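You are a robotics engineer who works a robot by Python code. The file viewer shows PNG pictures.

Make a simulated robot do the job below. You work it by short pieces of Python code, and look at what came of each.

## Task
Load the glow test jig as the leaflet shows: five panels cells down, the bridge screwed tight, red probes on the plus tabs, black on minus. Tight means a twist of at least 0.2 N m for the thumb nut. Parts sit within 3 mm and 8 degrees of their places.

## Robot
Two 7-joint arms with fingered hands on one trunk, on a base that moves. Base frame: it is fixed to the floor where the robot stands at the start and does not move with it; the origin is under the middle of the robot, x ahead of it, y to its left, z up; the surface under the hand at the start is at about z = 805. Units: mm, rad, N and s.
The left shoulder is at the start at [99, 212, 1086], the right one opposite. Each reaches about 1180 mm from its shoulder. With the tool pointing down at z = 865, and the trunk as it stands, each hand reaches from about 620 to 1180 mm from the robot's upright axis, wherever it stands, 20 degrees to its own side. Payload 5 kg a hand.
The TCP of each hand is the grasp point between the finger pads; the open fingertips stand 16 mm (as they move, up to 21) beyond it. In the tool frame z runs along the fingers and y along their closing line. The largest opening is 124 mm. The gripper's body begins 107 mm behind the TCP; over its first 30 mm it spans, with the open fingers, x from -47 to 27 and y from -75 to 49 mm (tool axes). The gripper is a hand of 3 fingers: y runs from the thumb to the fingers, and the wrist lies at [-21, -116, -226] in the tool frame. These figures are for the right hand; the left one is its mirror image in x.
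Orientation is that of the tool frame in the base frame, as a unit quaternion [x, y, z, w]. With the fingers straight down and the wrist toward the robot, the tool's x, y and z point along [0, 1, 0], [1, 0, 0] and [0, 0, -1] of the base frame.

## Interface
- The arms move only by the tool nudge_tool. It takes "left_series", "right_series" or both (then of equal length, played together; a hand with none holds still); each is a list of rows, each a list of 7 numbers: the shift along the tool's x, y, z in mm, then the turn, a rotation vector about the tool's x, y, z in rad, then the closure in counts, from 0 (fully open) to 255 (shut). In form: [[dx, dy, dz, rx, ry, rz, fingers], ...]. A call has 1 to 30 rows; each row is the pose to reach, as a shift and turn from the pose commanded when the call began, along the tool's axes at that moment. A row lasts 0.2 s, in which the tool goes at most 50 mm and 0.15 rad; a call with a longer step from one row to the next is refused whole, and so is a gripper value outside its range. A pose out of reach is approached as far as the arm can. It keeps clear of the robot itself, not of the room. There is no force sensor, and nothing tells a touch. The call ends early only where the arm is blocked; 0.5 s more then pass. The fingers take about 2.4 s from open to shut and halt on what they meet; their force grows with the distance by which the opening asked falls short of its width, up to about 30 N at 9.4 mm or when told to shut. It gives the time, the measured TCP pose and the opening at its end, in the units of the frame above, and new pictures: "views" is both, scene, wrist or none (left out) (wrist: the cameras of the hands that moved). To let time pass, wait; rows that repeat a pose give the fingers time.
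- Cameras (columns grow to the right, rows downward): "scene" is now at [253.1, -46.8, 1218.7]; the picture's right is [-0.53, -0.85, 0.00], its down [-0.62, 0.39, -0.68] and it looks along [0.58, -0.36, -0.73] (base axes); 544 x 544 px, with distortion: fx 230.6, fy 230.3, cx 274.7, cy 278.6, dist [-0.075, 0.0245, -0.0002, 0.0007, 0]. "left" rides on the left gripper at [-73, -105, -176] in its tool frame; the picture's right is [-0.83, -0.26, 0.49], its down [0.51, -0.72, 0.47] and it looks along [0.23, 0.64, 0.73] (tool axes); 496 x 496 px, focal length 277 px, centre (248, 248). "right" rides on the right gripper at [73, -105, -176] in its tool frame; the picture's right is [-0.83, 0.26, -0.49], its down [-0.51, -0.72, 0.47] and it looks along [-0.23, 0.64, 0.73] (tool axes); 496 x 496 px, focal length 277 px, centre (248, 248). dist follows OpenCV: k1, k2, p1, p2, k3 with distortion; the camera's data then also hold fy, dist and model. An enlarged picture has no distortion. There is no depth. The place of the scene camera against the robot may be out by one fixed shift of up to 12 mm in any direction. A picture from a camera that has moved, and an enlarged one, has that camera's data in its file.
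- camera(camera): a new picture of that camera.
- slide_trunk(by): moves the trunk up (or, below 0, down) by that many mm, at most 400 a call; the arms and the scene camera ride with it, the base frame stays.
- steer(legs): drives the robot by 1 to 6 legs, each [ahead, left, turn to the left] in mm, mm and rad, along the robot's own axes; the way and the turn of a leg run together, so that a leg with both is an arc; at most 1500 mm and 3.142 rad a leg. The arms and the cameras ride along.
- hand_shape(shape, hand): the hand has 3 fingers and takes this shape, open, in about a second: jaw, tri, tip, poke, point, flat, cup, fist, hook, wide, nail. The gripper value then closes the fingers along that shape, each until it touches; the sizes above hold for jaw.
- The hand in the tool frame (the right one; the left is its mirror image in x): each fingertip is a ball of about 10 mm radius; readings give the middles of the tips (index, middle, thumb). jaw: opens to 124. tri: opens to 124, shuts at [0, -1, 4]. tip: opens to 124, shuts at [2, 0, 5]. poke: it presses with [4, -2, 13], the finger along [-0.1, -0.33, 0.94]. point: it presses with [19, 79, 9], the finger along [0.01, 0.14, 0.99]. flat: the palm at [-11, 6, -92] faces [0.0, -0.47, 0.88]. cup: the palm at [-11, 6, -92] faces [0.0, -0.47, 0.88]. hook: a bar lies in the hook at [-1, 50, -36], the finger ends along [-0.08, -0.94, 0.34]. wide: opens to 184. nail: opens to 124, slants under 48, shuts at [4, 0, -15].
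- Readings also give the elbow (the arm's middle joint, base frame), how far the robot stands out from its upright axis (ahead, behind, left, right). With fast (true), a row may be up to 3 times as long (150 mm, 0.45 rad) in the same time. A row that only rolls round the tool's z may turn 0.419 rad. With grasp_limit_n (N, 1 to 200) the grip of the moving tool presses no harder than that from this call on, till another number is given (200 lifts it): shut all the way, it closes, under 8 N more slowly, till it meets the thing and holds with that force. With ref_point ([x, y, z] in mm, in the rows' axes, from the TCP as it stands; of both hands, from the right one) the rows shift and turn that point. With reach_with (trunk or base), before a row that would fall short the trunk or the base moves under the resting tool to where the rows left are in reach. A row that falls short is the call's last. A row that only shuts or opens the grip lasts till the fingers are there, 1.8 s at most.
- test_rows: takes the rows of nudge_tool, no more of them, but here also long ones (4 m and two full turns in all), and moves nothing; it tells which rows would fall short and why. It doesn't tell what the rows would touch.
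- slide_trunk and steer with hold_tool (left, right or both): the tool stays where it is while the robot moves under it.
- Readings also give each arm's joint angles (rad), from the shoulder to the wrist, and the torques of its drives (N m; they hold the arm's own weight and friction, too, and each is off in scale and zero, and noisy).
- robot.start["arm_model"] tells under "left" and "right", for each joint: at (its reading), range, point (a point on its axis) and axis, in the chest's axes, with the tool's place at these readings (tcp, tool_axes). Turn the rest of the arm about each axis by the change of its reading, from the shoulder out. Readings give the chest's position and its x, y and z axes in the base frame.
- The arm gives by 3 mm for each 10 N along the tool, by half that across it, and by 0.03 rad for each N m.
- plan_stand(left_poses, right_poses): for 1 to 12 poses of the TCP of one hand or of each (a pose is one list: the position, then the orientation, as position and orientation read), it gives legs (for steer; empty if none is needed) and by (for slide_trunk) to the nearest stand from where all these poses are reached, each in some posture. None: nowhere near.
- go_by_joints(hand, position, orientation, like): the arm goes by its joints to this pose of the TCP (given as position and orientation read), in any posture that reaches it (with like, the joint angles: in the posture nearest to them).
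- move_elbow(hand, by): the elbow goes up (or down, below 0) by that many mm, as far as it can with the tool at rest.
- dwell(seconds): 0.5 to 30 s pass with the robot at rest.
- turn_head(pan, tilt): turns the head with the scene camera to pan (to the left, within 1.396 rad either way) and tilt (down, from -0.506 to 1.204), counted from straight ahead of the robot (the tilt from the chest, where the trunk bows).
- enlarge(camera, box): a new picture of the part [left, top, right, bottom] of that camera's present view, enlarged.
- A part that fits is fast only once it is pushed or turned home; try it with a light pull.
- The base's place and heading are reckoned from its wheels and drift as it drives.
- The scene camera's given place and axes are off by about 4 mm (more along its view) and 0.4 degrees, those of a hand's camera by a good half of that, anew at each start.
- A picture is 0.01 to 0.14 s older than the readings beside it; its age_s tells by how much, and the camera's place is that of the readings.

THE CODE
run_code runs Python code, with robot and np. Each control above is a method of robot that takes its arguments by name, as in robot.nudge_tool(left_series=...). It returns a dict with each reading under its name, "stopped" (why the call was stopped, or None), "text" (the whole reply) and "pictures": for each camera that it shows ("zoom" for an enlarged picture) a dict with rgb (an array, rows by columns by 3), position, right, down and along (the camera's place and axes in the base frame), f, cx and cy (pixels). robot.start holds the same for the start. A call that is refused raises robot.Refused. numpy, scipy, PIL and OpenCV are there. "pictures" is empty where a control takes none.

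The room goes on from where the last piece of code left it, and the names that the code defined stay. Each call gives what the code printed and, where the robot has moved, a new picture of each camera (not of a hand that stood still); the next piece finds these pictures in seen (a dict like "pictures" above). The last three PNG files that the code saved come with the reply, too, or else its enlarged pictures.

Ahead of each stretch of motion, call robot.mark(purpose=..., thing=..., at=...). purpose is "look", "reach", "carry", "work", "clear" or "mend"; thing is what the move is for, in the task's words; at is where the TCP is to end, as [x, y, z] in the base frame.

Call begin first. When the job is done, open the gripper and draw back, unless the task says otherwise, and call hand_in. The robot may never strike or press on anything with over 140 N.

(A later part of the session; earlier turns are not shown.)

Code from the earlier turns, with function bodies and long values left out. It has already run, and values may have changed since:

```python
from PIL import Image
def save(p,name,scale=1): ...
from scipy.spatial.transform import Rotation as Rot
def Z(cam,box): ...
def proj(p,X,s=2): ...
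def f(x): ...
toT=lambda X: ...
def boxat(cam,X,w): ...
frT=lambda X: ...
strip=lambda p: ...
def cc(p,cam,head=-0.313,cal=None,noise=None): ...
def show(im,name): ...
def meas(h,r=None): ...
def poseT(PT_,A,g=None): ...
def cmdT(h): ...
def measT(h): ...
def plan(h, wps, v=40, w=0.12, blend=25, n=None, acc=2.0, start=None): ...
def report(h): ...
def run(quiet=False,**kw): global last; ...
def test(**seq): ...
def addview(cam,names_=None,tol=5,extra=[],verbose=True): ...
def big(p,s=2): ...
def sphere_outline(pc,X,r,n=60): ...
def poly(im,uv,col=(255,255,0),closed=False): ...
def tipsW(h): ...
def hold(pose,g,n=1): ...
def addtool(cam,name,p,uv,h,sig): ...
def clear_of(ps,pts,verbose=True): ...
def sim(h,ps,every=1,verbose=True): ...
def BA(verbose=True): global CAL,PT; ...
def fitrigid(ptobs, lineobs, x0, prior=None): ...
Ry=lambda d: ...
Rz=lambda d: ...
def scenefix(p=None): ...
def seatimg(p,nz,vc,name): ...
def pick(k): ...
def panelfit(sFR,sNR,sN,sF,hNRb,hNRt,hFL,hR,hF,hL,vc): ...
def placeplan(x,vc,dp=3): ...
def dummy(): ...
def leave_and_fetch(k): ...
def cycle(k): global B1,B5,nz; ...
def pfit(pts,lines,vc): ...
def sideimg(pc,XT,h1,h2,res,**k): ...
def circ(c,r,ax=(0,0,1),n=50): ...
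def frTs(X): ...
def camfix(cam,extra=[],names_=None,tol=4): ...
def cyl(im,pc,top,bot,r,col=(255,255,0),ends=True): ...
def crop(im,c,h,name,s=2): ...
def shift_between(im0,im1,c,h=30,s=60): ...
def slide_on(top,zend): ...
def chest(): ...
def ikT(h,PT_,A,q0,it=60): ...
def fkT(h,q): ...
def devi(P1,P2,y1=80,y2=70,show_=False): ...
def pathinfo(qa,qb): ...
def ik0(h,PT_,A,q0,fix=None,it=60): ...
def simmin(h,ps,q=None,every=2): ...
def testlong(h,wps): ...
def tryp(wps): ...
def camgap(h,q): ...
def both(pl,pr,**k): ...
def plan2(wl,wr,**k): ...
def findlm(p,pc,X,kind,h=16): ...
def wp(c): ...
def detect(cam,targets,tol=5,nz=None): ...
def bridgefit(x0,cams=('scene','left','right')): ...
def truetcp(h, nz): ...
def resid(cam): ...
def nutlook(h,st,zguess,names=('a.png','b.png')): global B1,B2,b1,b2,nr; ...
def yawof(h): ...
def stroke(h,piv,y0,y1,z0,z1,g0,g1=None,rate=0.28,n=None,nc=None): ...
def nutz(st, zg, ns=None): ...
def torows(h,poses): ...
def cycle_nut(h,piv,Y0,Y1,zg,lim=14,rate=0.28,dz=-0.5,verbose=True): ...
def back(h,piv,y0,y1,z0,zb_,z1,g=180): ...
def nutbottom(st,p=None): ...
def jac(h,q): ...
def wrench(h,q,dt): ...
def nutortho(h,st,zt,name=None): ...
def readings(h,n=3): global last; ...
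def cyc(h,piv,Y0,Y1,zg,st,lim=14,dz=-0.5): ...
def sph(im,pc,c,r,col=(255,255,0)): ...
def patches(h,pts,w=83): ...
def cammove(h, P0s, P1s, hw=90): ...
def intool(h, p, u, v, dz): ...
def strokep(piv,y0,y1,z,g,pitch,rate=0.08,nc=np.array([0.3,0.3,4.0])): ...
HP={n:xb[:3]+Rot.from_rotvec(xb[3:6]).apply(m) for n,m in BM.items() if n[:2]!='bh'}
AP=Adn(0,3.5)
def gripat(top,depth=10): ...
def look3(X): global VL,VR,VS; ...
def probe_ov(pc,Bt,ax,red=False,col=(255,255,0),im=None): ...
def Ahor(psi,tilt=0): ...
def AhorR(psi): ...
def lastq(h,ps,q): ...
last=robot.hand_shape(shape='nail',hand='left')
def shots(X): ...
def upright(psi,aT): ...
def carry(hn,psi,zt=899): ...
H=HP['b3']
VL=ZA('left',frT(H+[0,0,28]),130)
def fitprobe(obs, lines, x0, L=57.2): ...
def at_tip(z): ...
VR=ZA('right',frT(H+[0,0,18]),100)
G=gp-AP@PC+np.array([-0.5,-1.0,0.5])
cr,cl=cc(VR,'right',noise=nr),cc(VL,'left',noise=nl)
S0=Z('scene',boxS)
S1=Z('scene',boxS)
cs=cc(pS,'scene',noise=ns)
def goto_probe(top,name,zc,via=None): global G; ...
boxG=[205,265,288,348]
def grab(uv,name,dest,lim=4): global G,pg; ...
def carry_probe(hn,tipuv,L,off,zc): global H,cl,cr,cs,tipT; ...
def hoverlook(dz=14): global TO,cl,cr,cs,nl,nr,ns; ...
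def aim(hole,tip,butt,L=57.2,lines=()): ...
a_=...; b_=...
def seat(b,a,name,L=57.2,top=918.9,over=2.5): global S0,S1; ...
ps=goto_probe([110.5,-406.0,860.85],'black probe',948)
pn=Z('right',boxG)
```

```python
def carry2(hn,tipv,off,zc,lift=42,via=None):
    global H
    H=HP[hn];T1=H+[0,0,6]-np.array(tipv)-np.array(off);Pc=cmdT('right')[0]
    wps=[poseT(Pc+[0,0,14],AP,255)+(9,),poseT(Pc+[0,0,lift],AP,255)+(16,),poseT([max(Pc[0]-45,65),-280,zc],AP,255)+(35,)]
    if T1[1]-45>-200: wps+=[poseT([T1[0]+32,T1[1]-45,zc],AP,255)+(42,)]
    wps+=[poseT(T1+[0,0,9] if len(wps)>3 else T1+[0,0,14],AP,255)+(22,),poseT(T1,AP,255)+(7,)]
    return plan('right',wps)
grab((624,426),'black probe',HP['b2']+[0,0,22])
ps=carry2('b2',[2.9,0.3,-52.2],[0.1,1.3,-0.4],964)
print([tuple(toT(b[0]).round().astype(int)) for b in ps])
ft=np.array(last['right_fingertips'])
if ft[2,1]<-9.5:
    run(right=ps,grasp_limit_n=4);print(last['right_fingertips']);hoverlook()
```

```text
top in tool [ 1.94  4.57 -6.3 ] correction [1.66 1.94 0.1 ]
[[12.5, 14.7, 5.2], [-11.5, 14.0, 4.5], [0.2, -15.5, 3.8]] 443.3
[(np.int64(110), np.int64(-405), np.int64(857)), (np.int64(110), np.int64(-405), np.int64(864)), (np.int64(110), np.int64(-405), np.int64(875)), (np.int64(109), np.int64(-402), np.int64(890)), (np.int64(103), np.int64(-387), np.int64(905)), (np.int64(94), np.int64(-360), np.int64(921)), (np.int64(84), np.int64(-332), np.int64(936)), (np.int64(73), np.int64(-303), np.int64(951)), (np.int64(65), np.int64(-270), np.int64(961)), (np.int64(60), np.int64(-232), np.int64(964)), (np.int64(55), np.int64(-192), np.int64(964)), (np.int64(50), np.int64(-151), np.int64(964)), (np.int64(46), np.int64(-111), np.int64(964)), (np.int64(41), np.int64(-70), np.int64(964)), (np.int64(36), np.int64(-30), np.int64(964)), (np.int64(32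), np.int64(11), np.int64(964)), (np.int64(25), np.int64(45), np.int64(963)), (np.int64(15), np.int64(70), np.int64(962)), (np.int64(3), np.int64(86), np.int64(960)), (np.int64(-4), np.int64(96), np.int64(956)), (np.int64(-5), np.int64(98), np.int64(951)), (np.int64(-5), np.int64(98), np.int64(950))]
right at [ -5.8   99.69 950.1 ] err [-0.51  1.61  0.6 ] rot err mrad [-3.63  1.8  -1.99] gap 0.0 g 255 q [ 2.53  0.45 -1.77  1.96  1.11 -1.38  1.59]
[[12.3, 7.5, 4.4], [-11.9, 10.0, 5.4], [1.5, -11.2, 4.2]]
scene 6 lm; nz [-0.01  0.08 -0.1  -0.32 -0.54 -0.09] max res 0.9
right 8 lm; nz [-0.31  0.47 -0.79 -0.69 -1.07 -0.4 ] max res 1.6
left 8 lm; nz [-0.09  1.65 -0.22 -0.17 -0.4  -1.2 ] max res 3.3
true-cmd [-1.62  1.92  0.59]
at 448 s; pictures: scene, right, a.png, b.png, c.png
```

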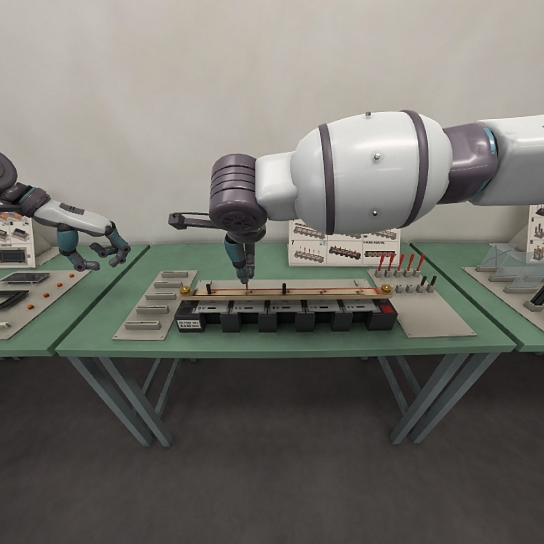

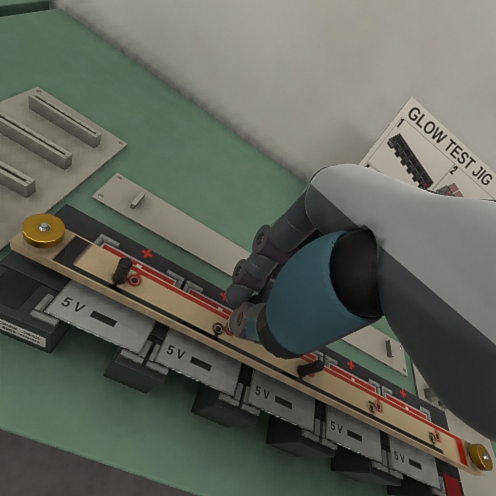

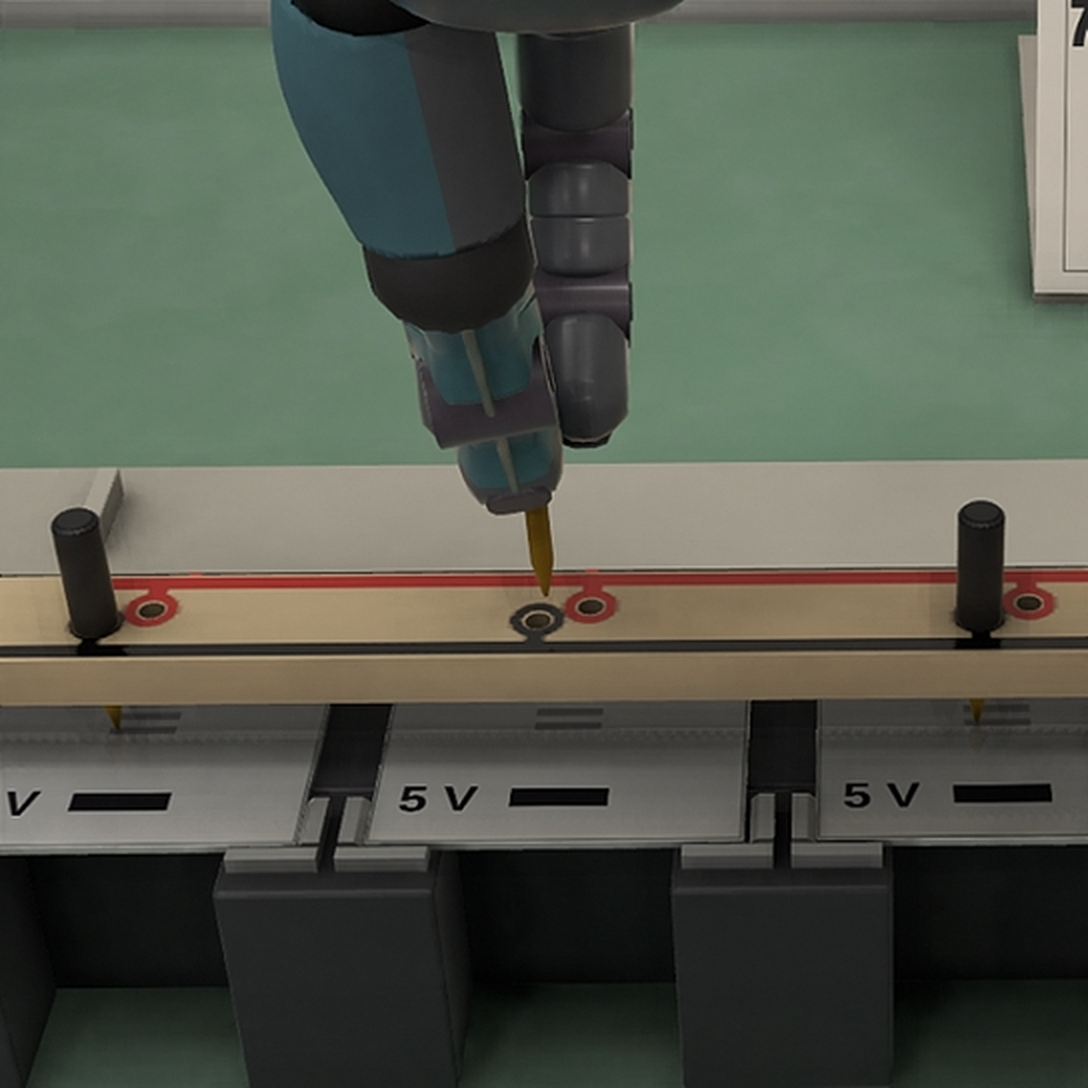

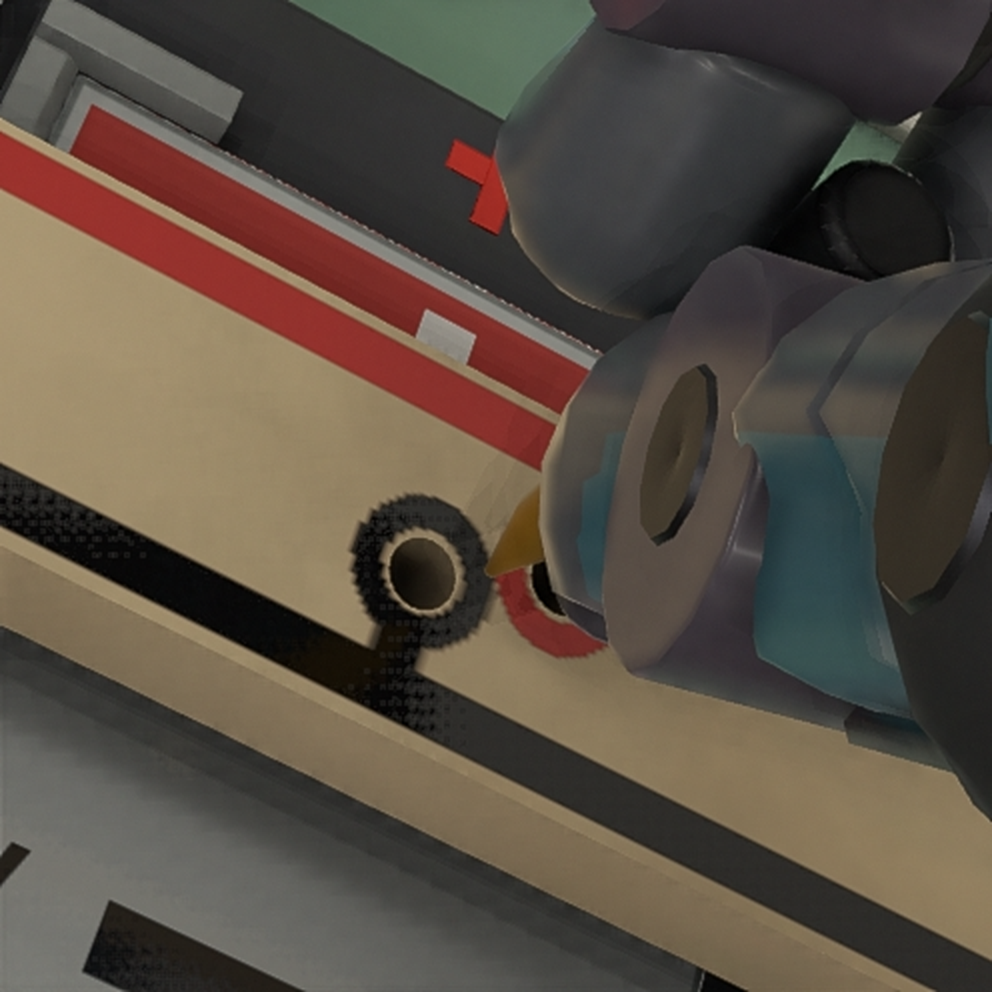

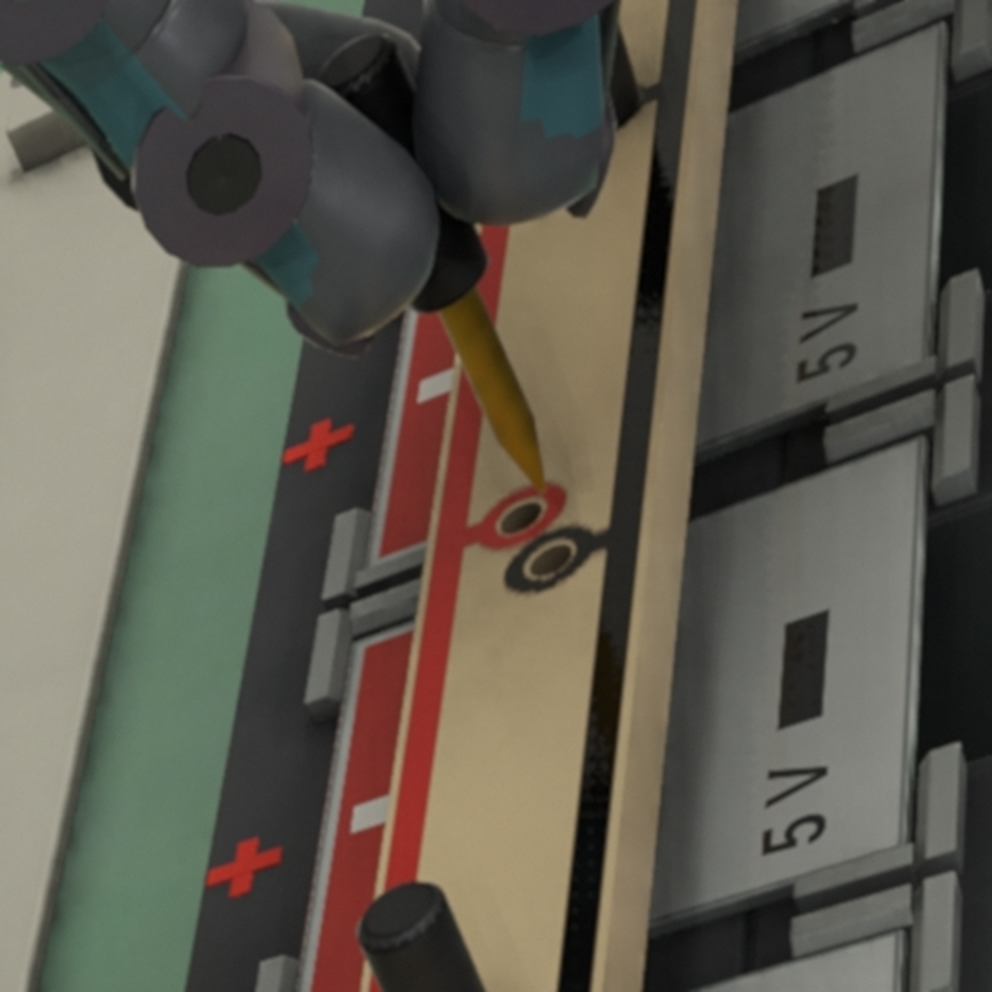

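```python
b_,a_=aim(dict(s=(537,620),r=(422,574),l=(552,560)),dict(s=(546,597),r=(488,574),l=(543,489)),dict(r=(896,222),l=(356,62)))
def grab(uv,name,dest,ref=(624,427),lim=4):
    # the pixel of the probe's top in boxG against that of a well centred one
    global G,pg
    p=Z('right',boxG);t=intool('right',p,uv[0],uv[1],-5.5)-intool('right',p,ref[0],ref[1],-5.5);d=AP@t;d[2]=0;print('correction',d.round(2))
    robot.mark(purpose='carry',thing=name,at=list(frT(dest)))
    pre=[]
    if np.linalg.norm(d)>0.7: G=G+d;pre=[poseT(G,AP,200)]
    run(right=pre+hold(poseT(G,AP),255,2),grasp_limit_n=lim,quiet=True);print(last['right_fingertips'],last['time']);pg=Z('right',boxG)
    ft=np.array(last['right_fingertips']);return -14<ft[2,1]<-9.5 and ft[:2,1].mean()<11
```

```text
shifts {'s': array([3.3, 1.4]), 'r': array([4.8, 2.2]), 'l': array([-1.2, -1.3])}
butt [  0.1   98.85 955.75] tip [ -3.76  97.34 898.7 ] lean deg [-3.87 -1.52] res [-1.3 -1.8  1.  -1.   2.6  0.2 -1.3  2.6 -4.7 -0.4]
tip - hole [-1.47 -2.34  7.8 ]
at 448 s; pictures: none, as the robot has not moved
```

```python
def seat(b,a,name,L=57.2,top=918.9,over=2.5):
    global S0,S1
    Pc,Ac=cmdT('right');tip=b+L*a;Rc=np.eye(3)
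    if np.degrees(np.arccos(-a[2]))>1.2: Rc=Rot.align_vectors([[0,0,-1]],[a])[0].as_matrix()
    A1=Rc@Ac;off=Rc@(Pc+TO-tip)-TO;a1=Rc@a
    at=lambda z,s=0: np.array([H[0],H[1],z])+s*a1*[1,1,0]+off
    zt=top-over-L
    robot.mark(purpose='carry',thing=name,at=list(frT(at(zt,22))))
    ps=plan('right',[poseT(at(min(tip[2],H[2]+2.5)),A1,255)+(3,),poseT(at(H[2]-5),A1,255)+(4,),poseT(at(zt+5,22),A1,255)+(6,),poseT(at(zt,22),A1,255)+(3,)],acc=1.5,w=0.035)
    if not run(right=ps,grasp_limit_n=4): return
    print(last['right_fingertips']);nr=camfix('right');e0=truetcp('right',nr)-cmdT('right')[0]-TO;print('give at the push',e0.round(2))
    bx=boxat('scene',frT(H+[0,0,-20]),91);S0=Z('scene',bx)
    robot.mark(purpose='work',thing=name,at=list(frT(at(zt+over+2.5,22))))
    run(right=plan('right',[poseT(at(zt+over+2.5,22),A1,255)],v=3,acc=1),grasp_limit_n=4,quiet=True)
    nr=camfix('right');e1=truetcp('right',nr)-cmdT('right')[0]-TO;print('give at the pull',e1.round(2),last['right_fingertips'])
    S1=Z('scene',bx);c=proj(cc(S0,'scene'),frT(H+[0,0,-25]),1).astype(int)
    show(np.array(Image.fromarray(np.hstack([S['rgb'][c[1]-60:c[1]+40,c[0]-50:c[0]+50] for S in(S0,S1)])).resize((1200,600),Image.LANCZOS)),'a.png')
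    look3(H+[0,0,top-907]);save(VR,'b.png',2);save(VL,'c.png',2)
seat(b_,a_,'black probe')
```

```text
right at [ -7.54  99.87 910.8 ] err [-0.26  0.81  1.07] rot err mrad [-2.58  1.95 -0.03] gap 0.0 g 255 q [ 2.48  0.46 -1.81  2.02  0.96 -1.36  1.7 ]
[[12.3, 7.5, 4.4], [-11.9, 10.0, 5.4], [0.9, -9.5, 3.5]]
right 7 lm; nz [ 0.76 -0.55 -0.75 -0.42  0.11 -0.21] max res 1.5
give at the push [ 1.26 -1.37  1.64]
right 7 lm; nz [ 0.39 -0.45 -1.22 -0.17  0.83 -1.26] max res 2.4
give at the pull [ 1.28 -0.81 -1.37] [[12.3, 7.5, 4.4], [-11.9, 10.0, 5.4], [0.9, -9.5, 3.5]]
at 452 s; pictures: scene, right, a.png, b.png, c.png
```

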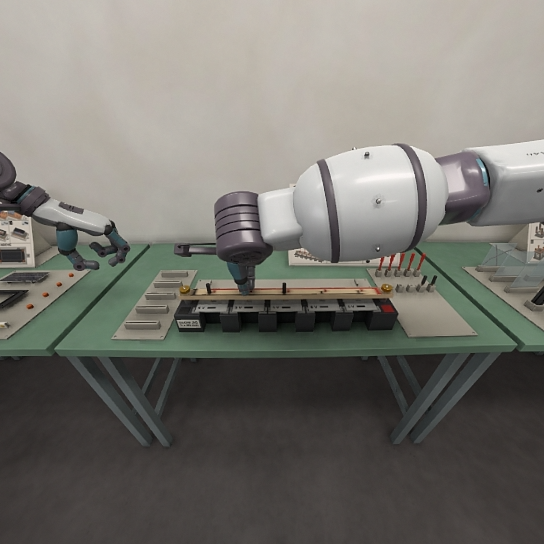

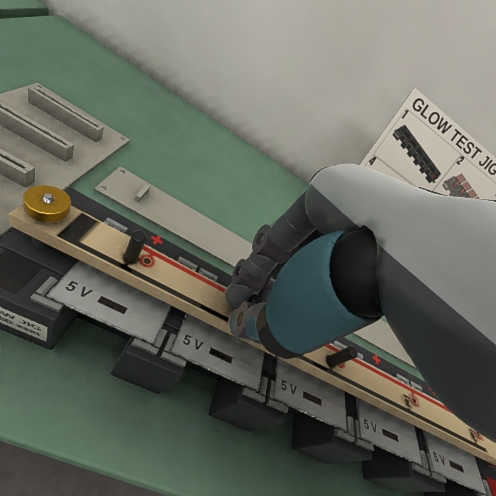

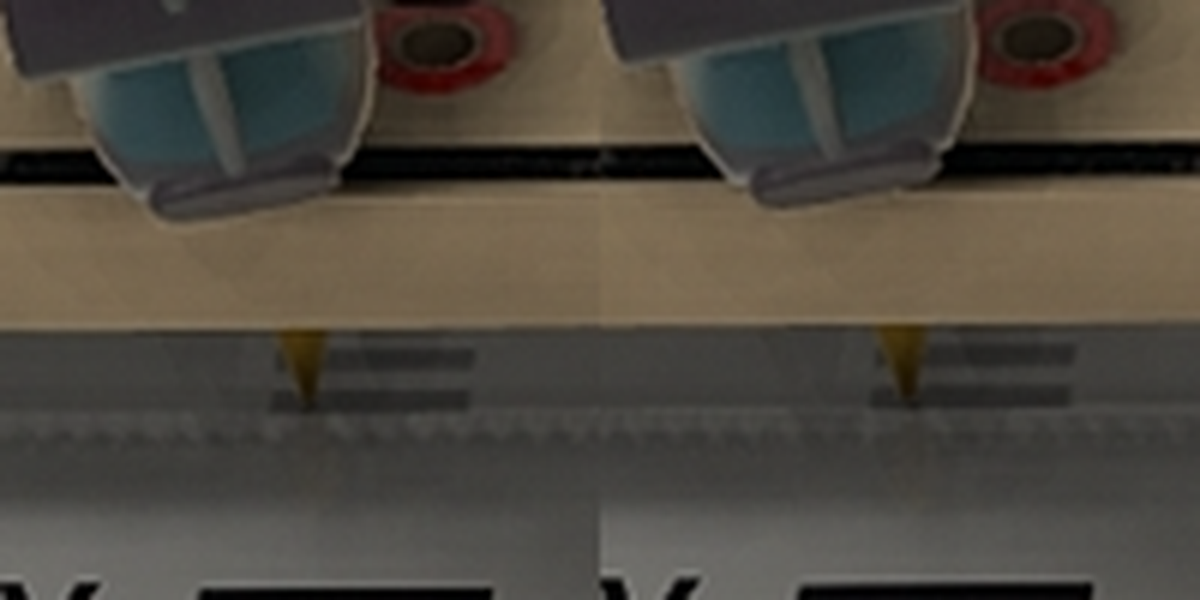

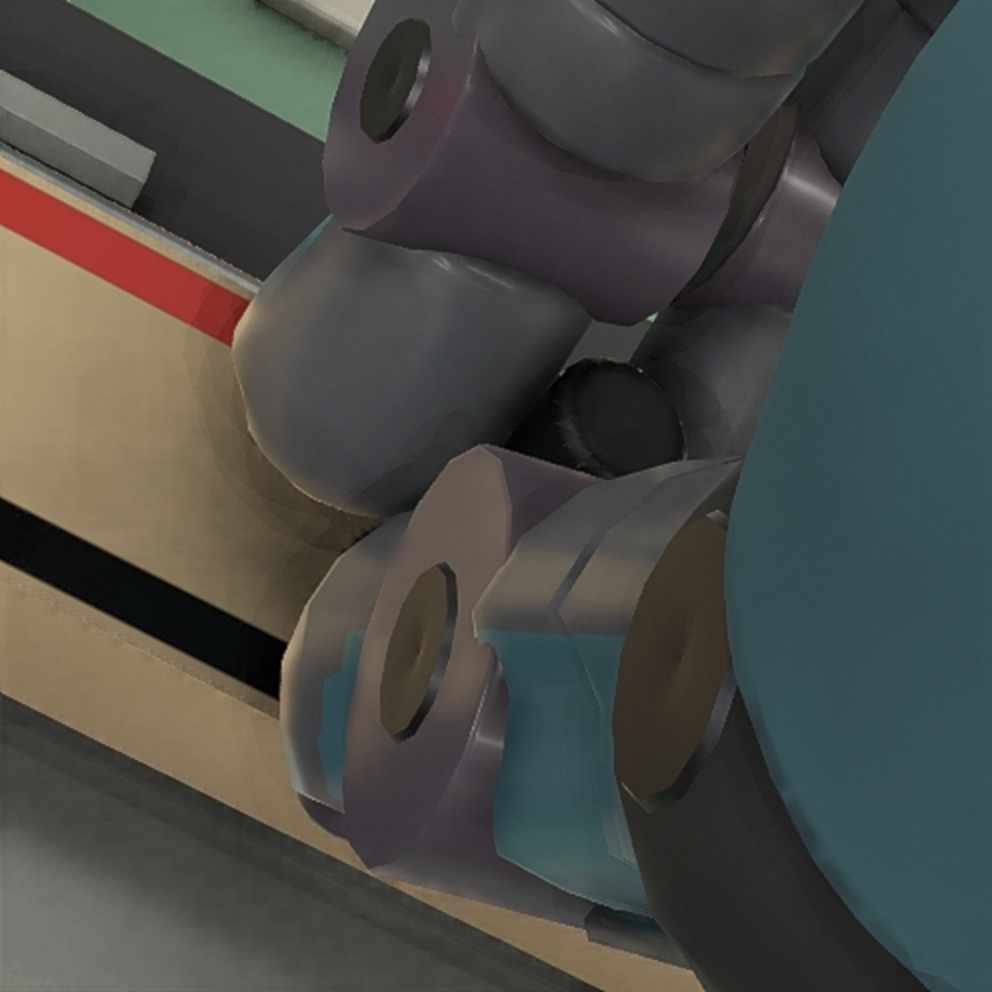

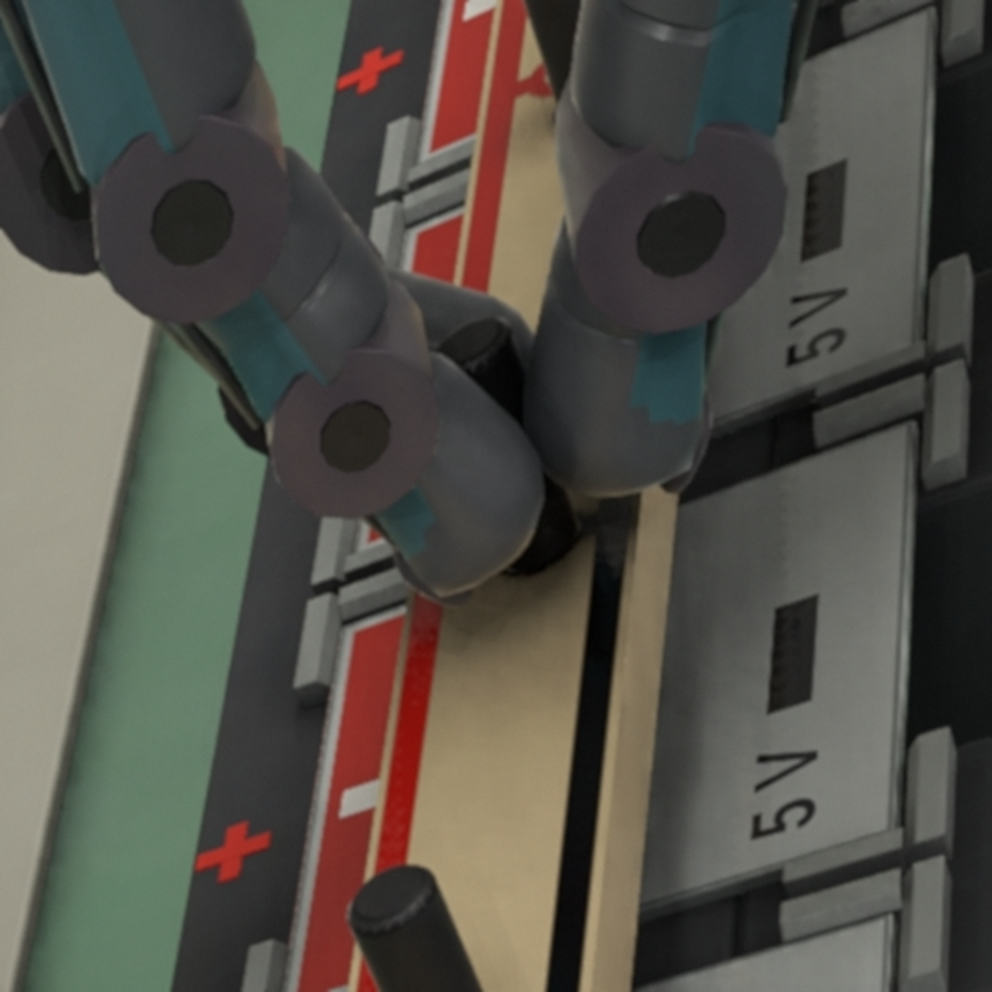

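```python
print(HP)
print(cmdT('right'), measT('right'))
```

```text
{'b1': array([ -2.19, 194.68, 890.91]), 'r1': array([  2.6 , 183.68, 890.88]), 'b2': array([ -2.29,  99.68, 890.9 ]), 'r2': array([  2.5 ,  88.68, 890.88]), 'b3': array([ -2.39,   4.68, 890.9 ]), 'r3': array([  2.4 ,  -6.32, 890.87]), 'b4': array([ -2.48, -90.32, 890.9 ]), 'r4': array([   2.31, -101.32,  890.87]), 'b5': array([  -2.58, -185.32,  890.89]), 'r5': array([   2.21, -196.32,  890.87])}
(array([ -7.28,  99.06, 914.73]), array([[-0.  ,  0.99,  0.13],
       [ 1.  , -0.  ,  0.03],
       [ 0.03,  0.13, -0.99]])) (array([ -7.12, 100.22, 912.6 ]), array([[-0.  ,  0.99,  0.13],
       [ 1.  , -0.  ,  0.02],
       [ 0.02,  0.13, -0.99]]))
at 452 s; pictures: none, as the robot has not moved
```

```python
ps=goto_probe((110.8,-440.7,860.85),'black probe',948)
print(test(right=ps))
run(right=ps,grasp_limit_n=4)
pn=Z('right',boxG); save(pn,'a.png',2)
```

```text
every row is in reach
right fingertips at the last pose, as now bent (base frame): [[580.0, -777.0, 851.0], [573.0, -800.0, 851.0], [532.0, -774.0, 851.0]]
{'stopped': None, 'text': 'every row is in reach\nright fingertips at the last pose, as now bent (base frame): [[580.0, -777.0, 851.0], [573.0, -800.0, 851.0], [532.0, -774.0, 851.0]]', 'every row is in reach': '', 'right fingertips at the last pose, as now bent (base frame)': [[580.0, -777.0, 851.0], [573.0, -800.0, 851.0], [532.0, -774.0, 851.0]], 'pictures': {}}
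right at [ 106.78 -441.02  853.6 ] err [-1.58  0.68 -1.29] rot err mrad [ 2.4  -0.13 -1.81] gap 26.4 g 200 q [ 2.41  1.19 -1.89  1.64  1.27 -0.82  0.59]
at 457 s; pictures: scene, right, a.png
```

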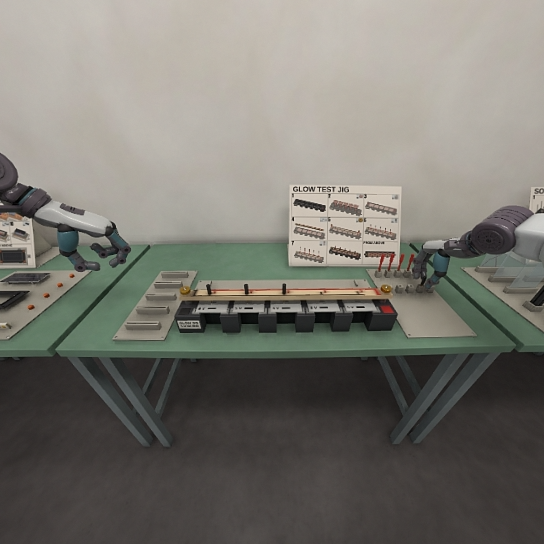

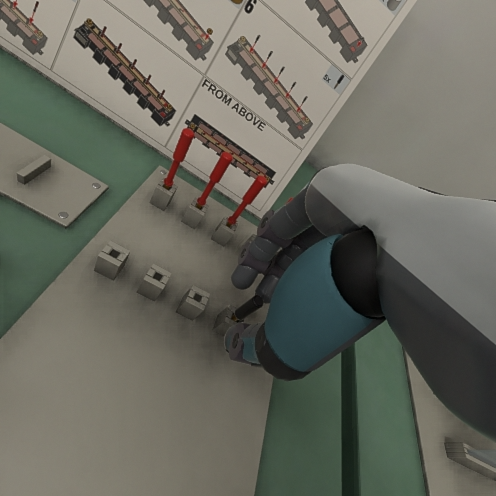

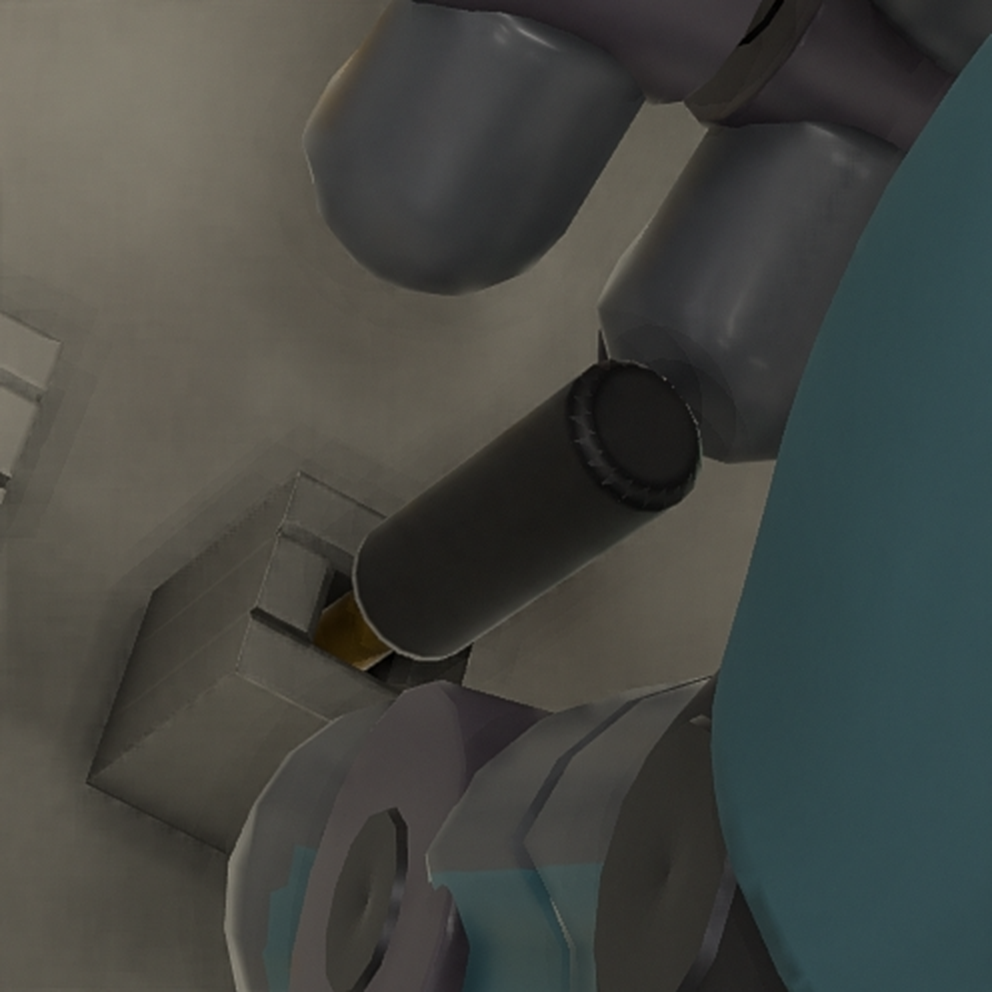

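```python
ok=grab((641,428),'black probe',HP['b4']+[0,0,24])
print(ok)
if ok:
    ps=carry2('b4',[2.9,0.3,-52.2],(-0.5,1.7,-0.3),964)
    run(right=ps,grasp_limit_n=4); print(last['right_fingertips'])
    hoverlook()
else: save(pg,'a.png',2)
```

```text
correction [ 0.55 -1.14  0.  ]
[[13.2, 8.0, 5.2], [-12.3, 5.7, 4.8], [-0.2, -11.5, 3.0]] 459.3
True
right at [ -5.22 -89.53 950.4 ] err [-0.34  2.79  1.  ] rot err mrad [ 1.17 -1.7  -0.23] gap 0.1 g 255 q [ 2.58  0.85 -1.83  2.12  1.11 -1.27  1.37]
[[13.2, 7.4, 4.6], [-13.7, 4.8, 4.6], [-0.3, -9.8, 3.4]]
scene 6 lm; nz [-0.02  0.07 -0.21 -0.29 -0.49 -0.04] max res 1.3
right 6 lm; nz [-0.12  0.23 -0.03 -0.1  -0.69  0.48] max res 1.5
left 8 lm; nz [-0.06  1.61 -0.28 -0.14 -0.3  -1.18] max res 3.2
true-cmd [-0.6   2.9   0.75]
at 463 s; pictures: scene, right, a.png, b.png, c.png
```

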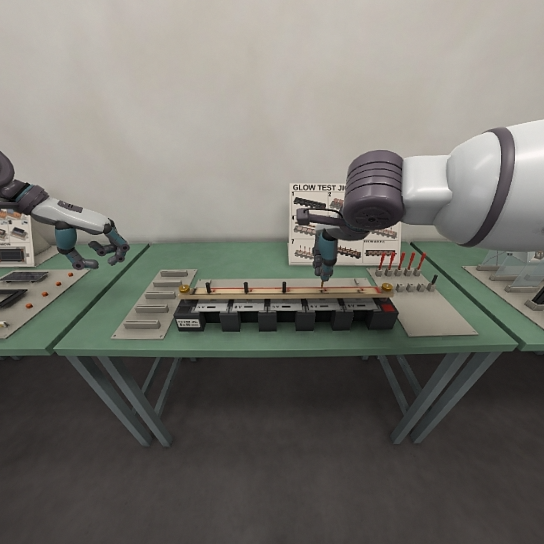

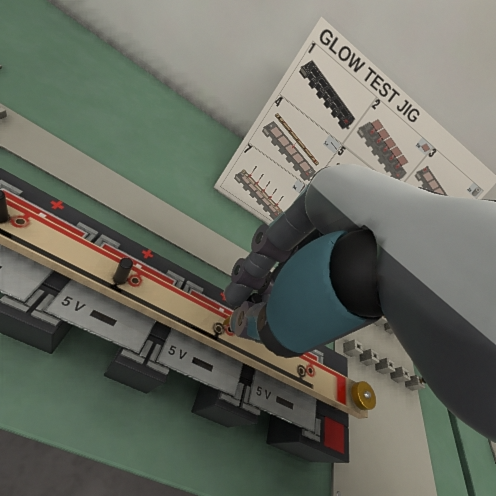

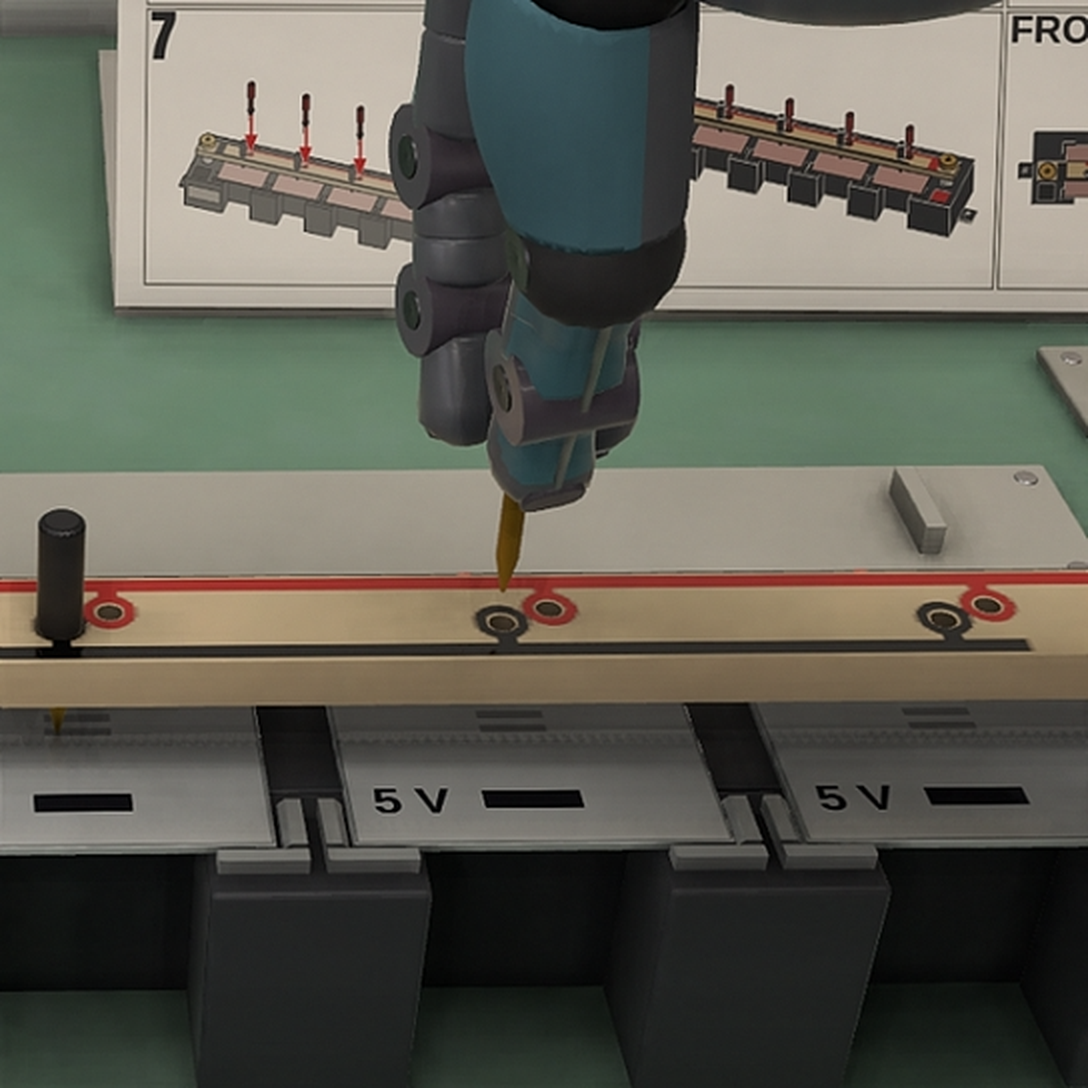

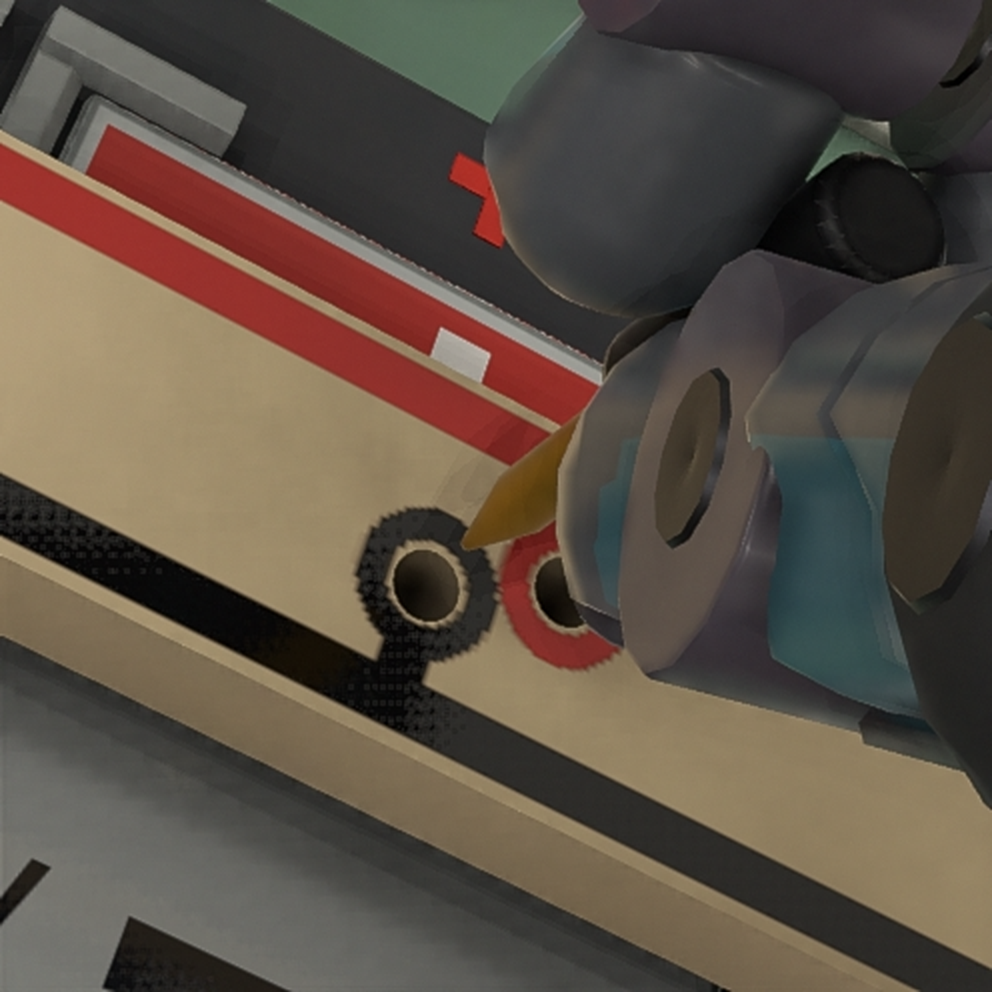

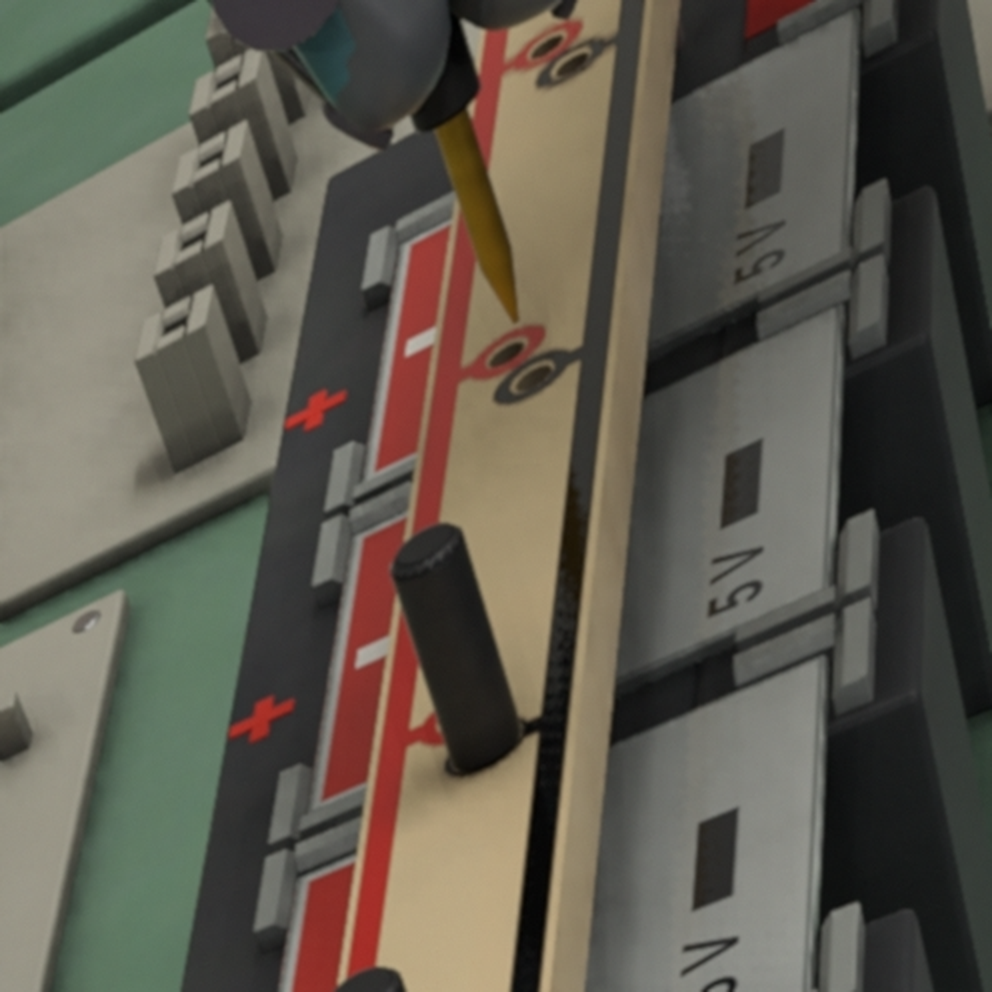

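```python
b_,a_=aim(hole=dict(s=(501,621),r=(426,586),l=(533,378)),tip=dict(s=(503,592),r=(465,545),l=(516,322)),butt=dict(r=(886,214)),L=57.2,lines=[('s',513,510),('l',453,122)])
print(b_,a_,np.degrees(np.arccos(-a_[2])))
```

```text
shifts {'s': array([2.9, 2.2]), 'r': array([4.3, 2.1]), 'l': array([ 0.1, -1. ])}
butt [  0.24 -89.87 956.41] tip [ -2.52 -89.5  899.28] lean deg [-2.77  0.37] res [-1.4 -2.1  0.4  1.   0.7 -0.  -0.1  0.5 -0.9 -1.7]
tip - hole [-0.04  0.82  8.38]
[  0.24 -89.87 956.41] [-0.05  0.01 -1.  ] 2.7897164587714345
at 463 s; pictures: none, as the robot has not moved
```

```python
seat(b_,a_,'black probe',L=57.2,top=918.9,over=2.5)
```

```text
right at [ -7.81 -91.93 910.6 ] err [-0.52  0.88  1.49] rot err mrad [ 2.13 -1.52  0.84] gap 0.1 g 255 q [ 2.51  0.86 -1.86  2.16  0.95 -1.25  1.44]
[[13.2, 7.4, 4.6], [-12.8, 4.5, 5.6], [-0.3, -9.8, 3.4]]
right 6 lm; nz [-0.46 -0.43 -0.81  0.78 -2.49 -1.05] max res 2.6
give at the push [-0.26 -0.77  1.08]
right 6 lm; nz [ 0.44 -0.41 -1.21  0.56 -0.21 -0.86] max res 2.4
give at the pull [-0.85 -0.54 -1.07] [[13.2, 7.4, 4.6], [-12.5, 5.3, 5.1], [-0.3, -9.8, 3.4]]
at 466 s; pictures: scene, right, a.png, b.png, c.png
```

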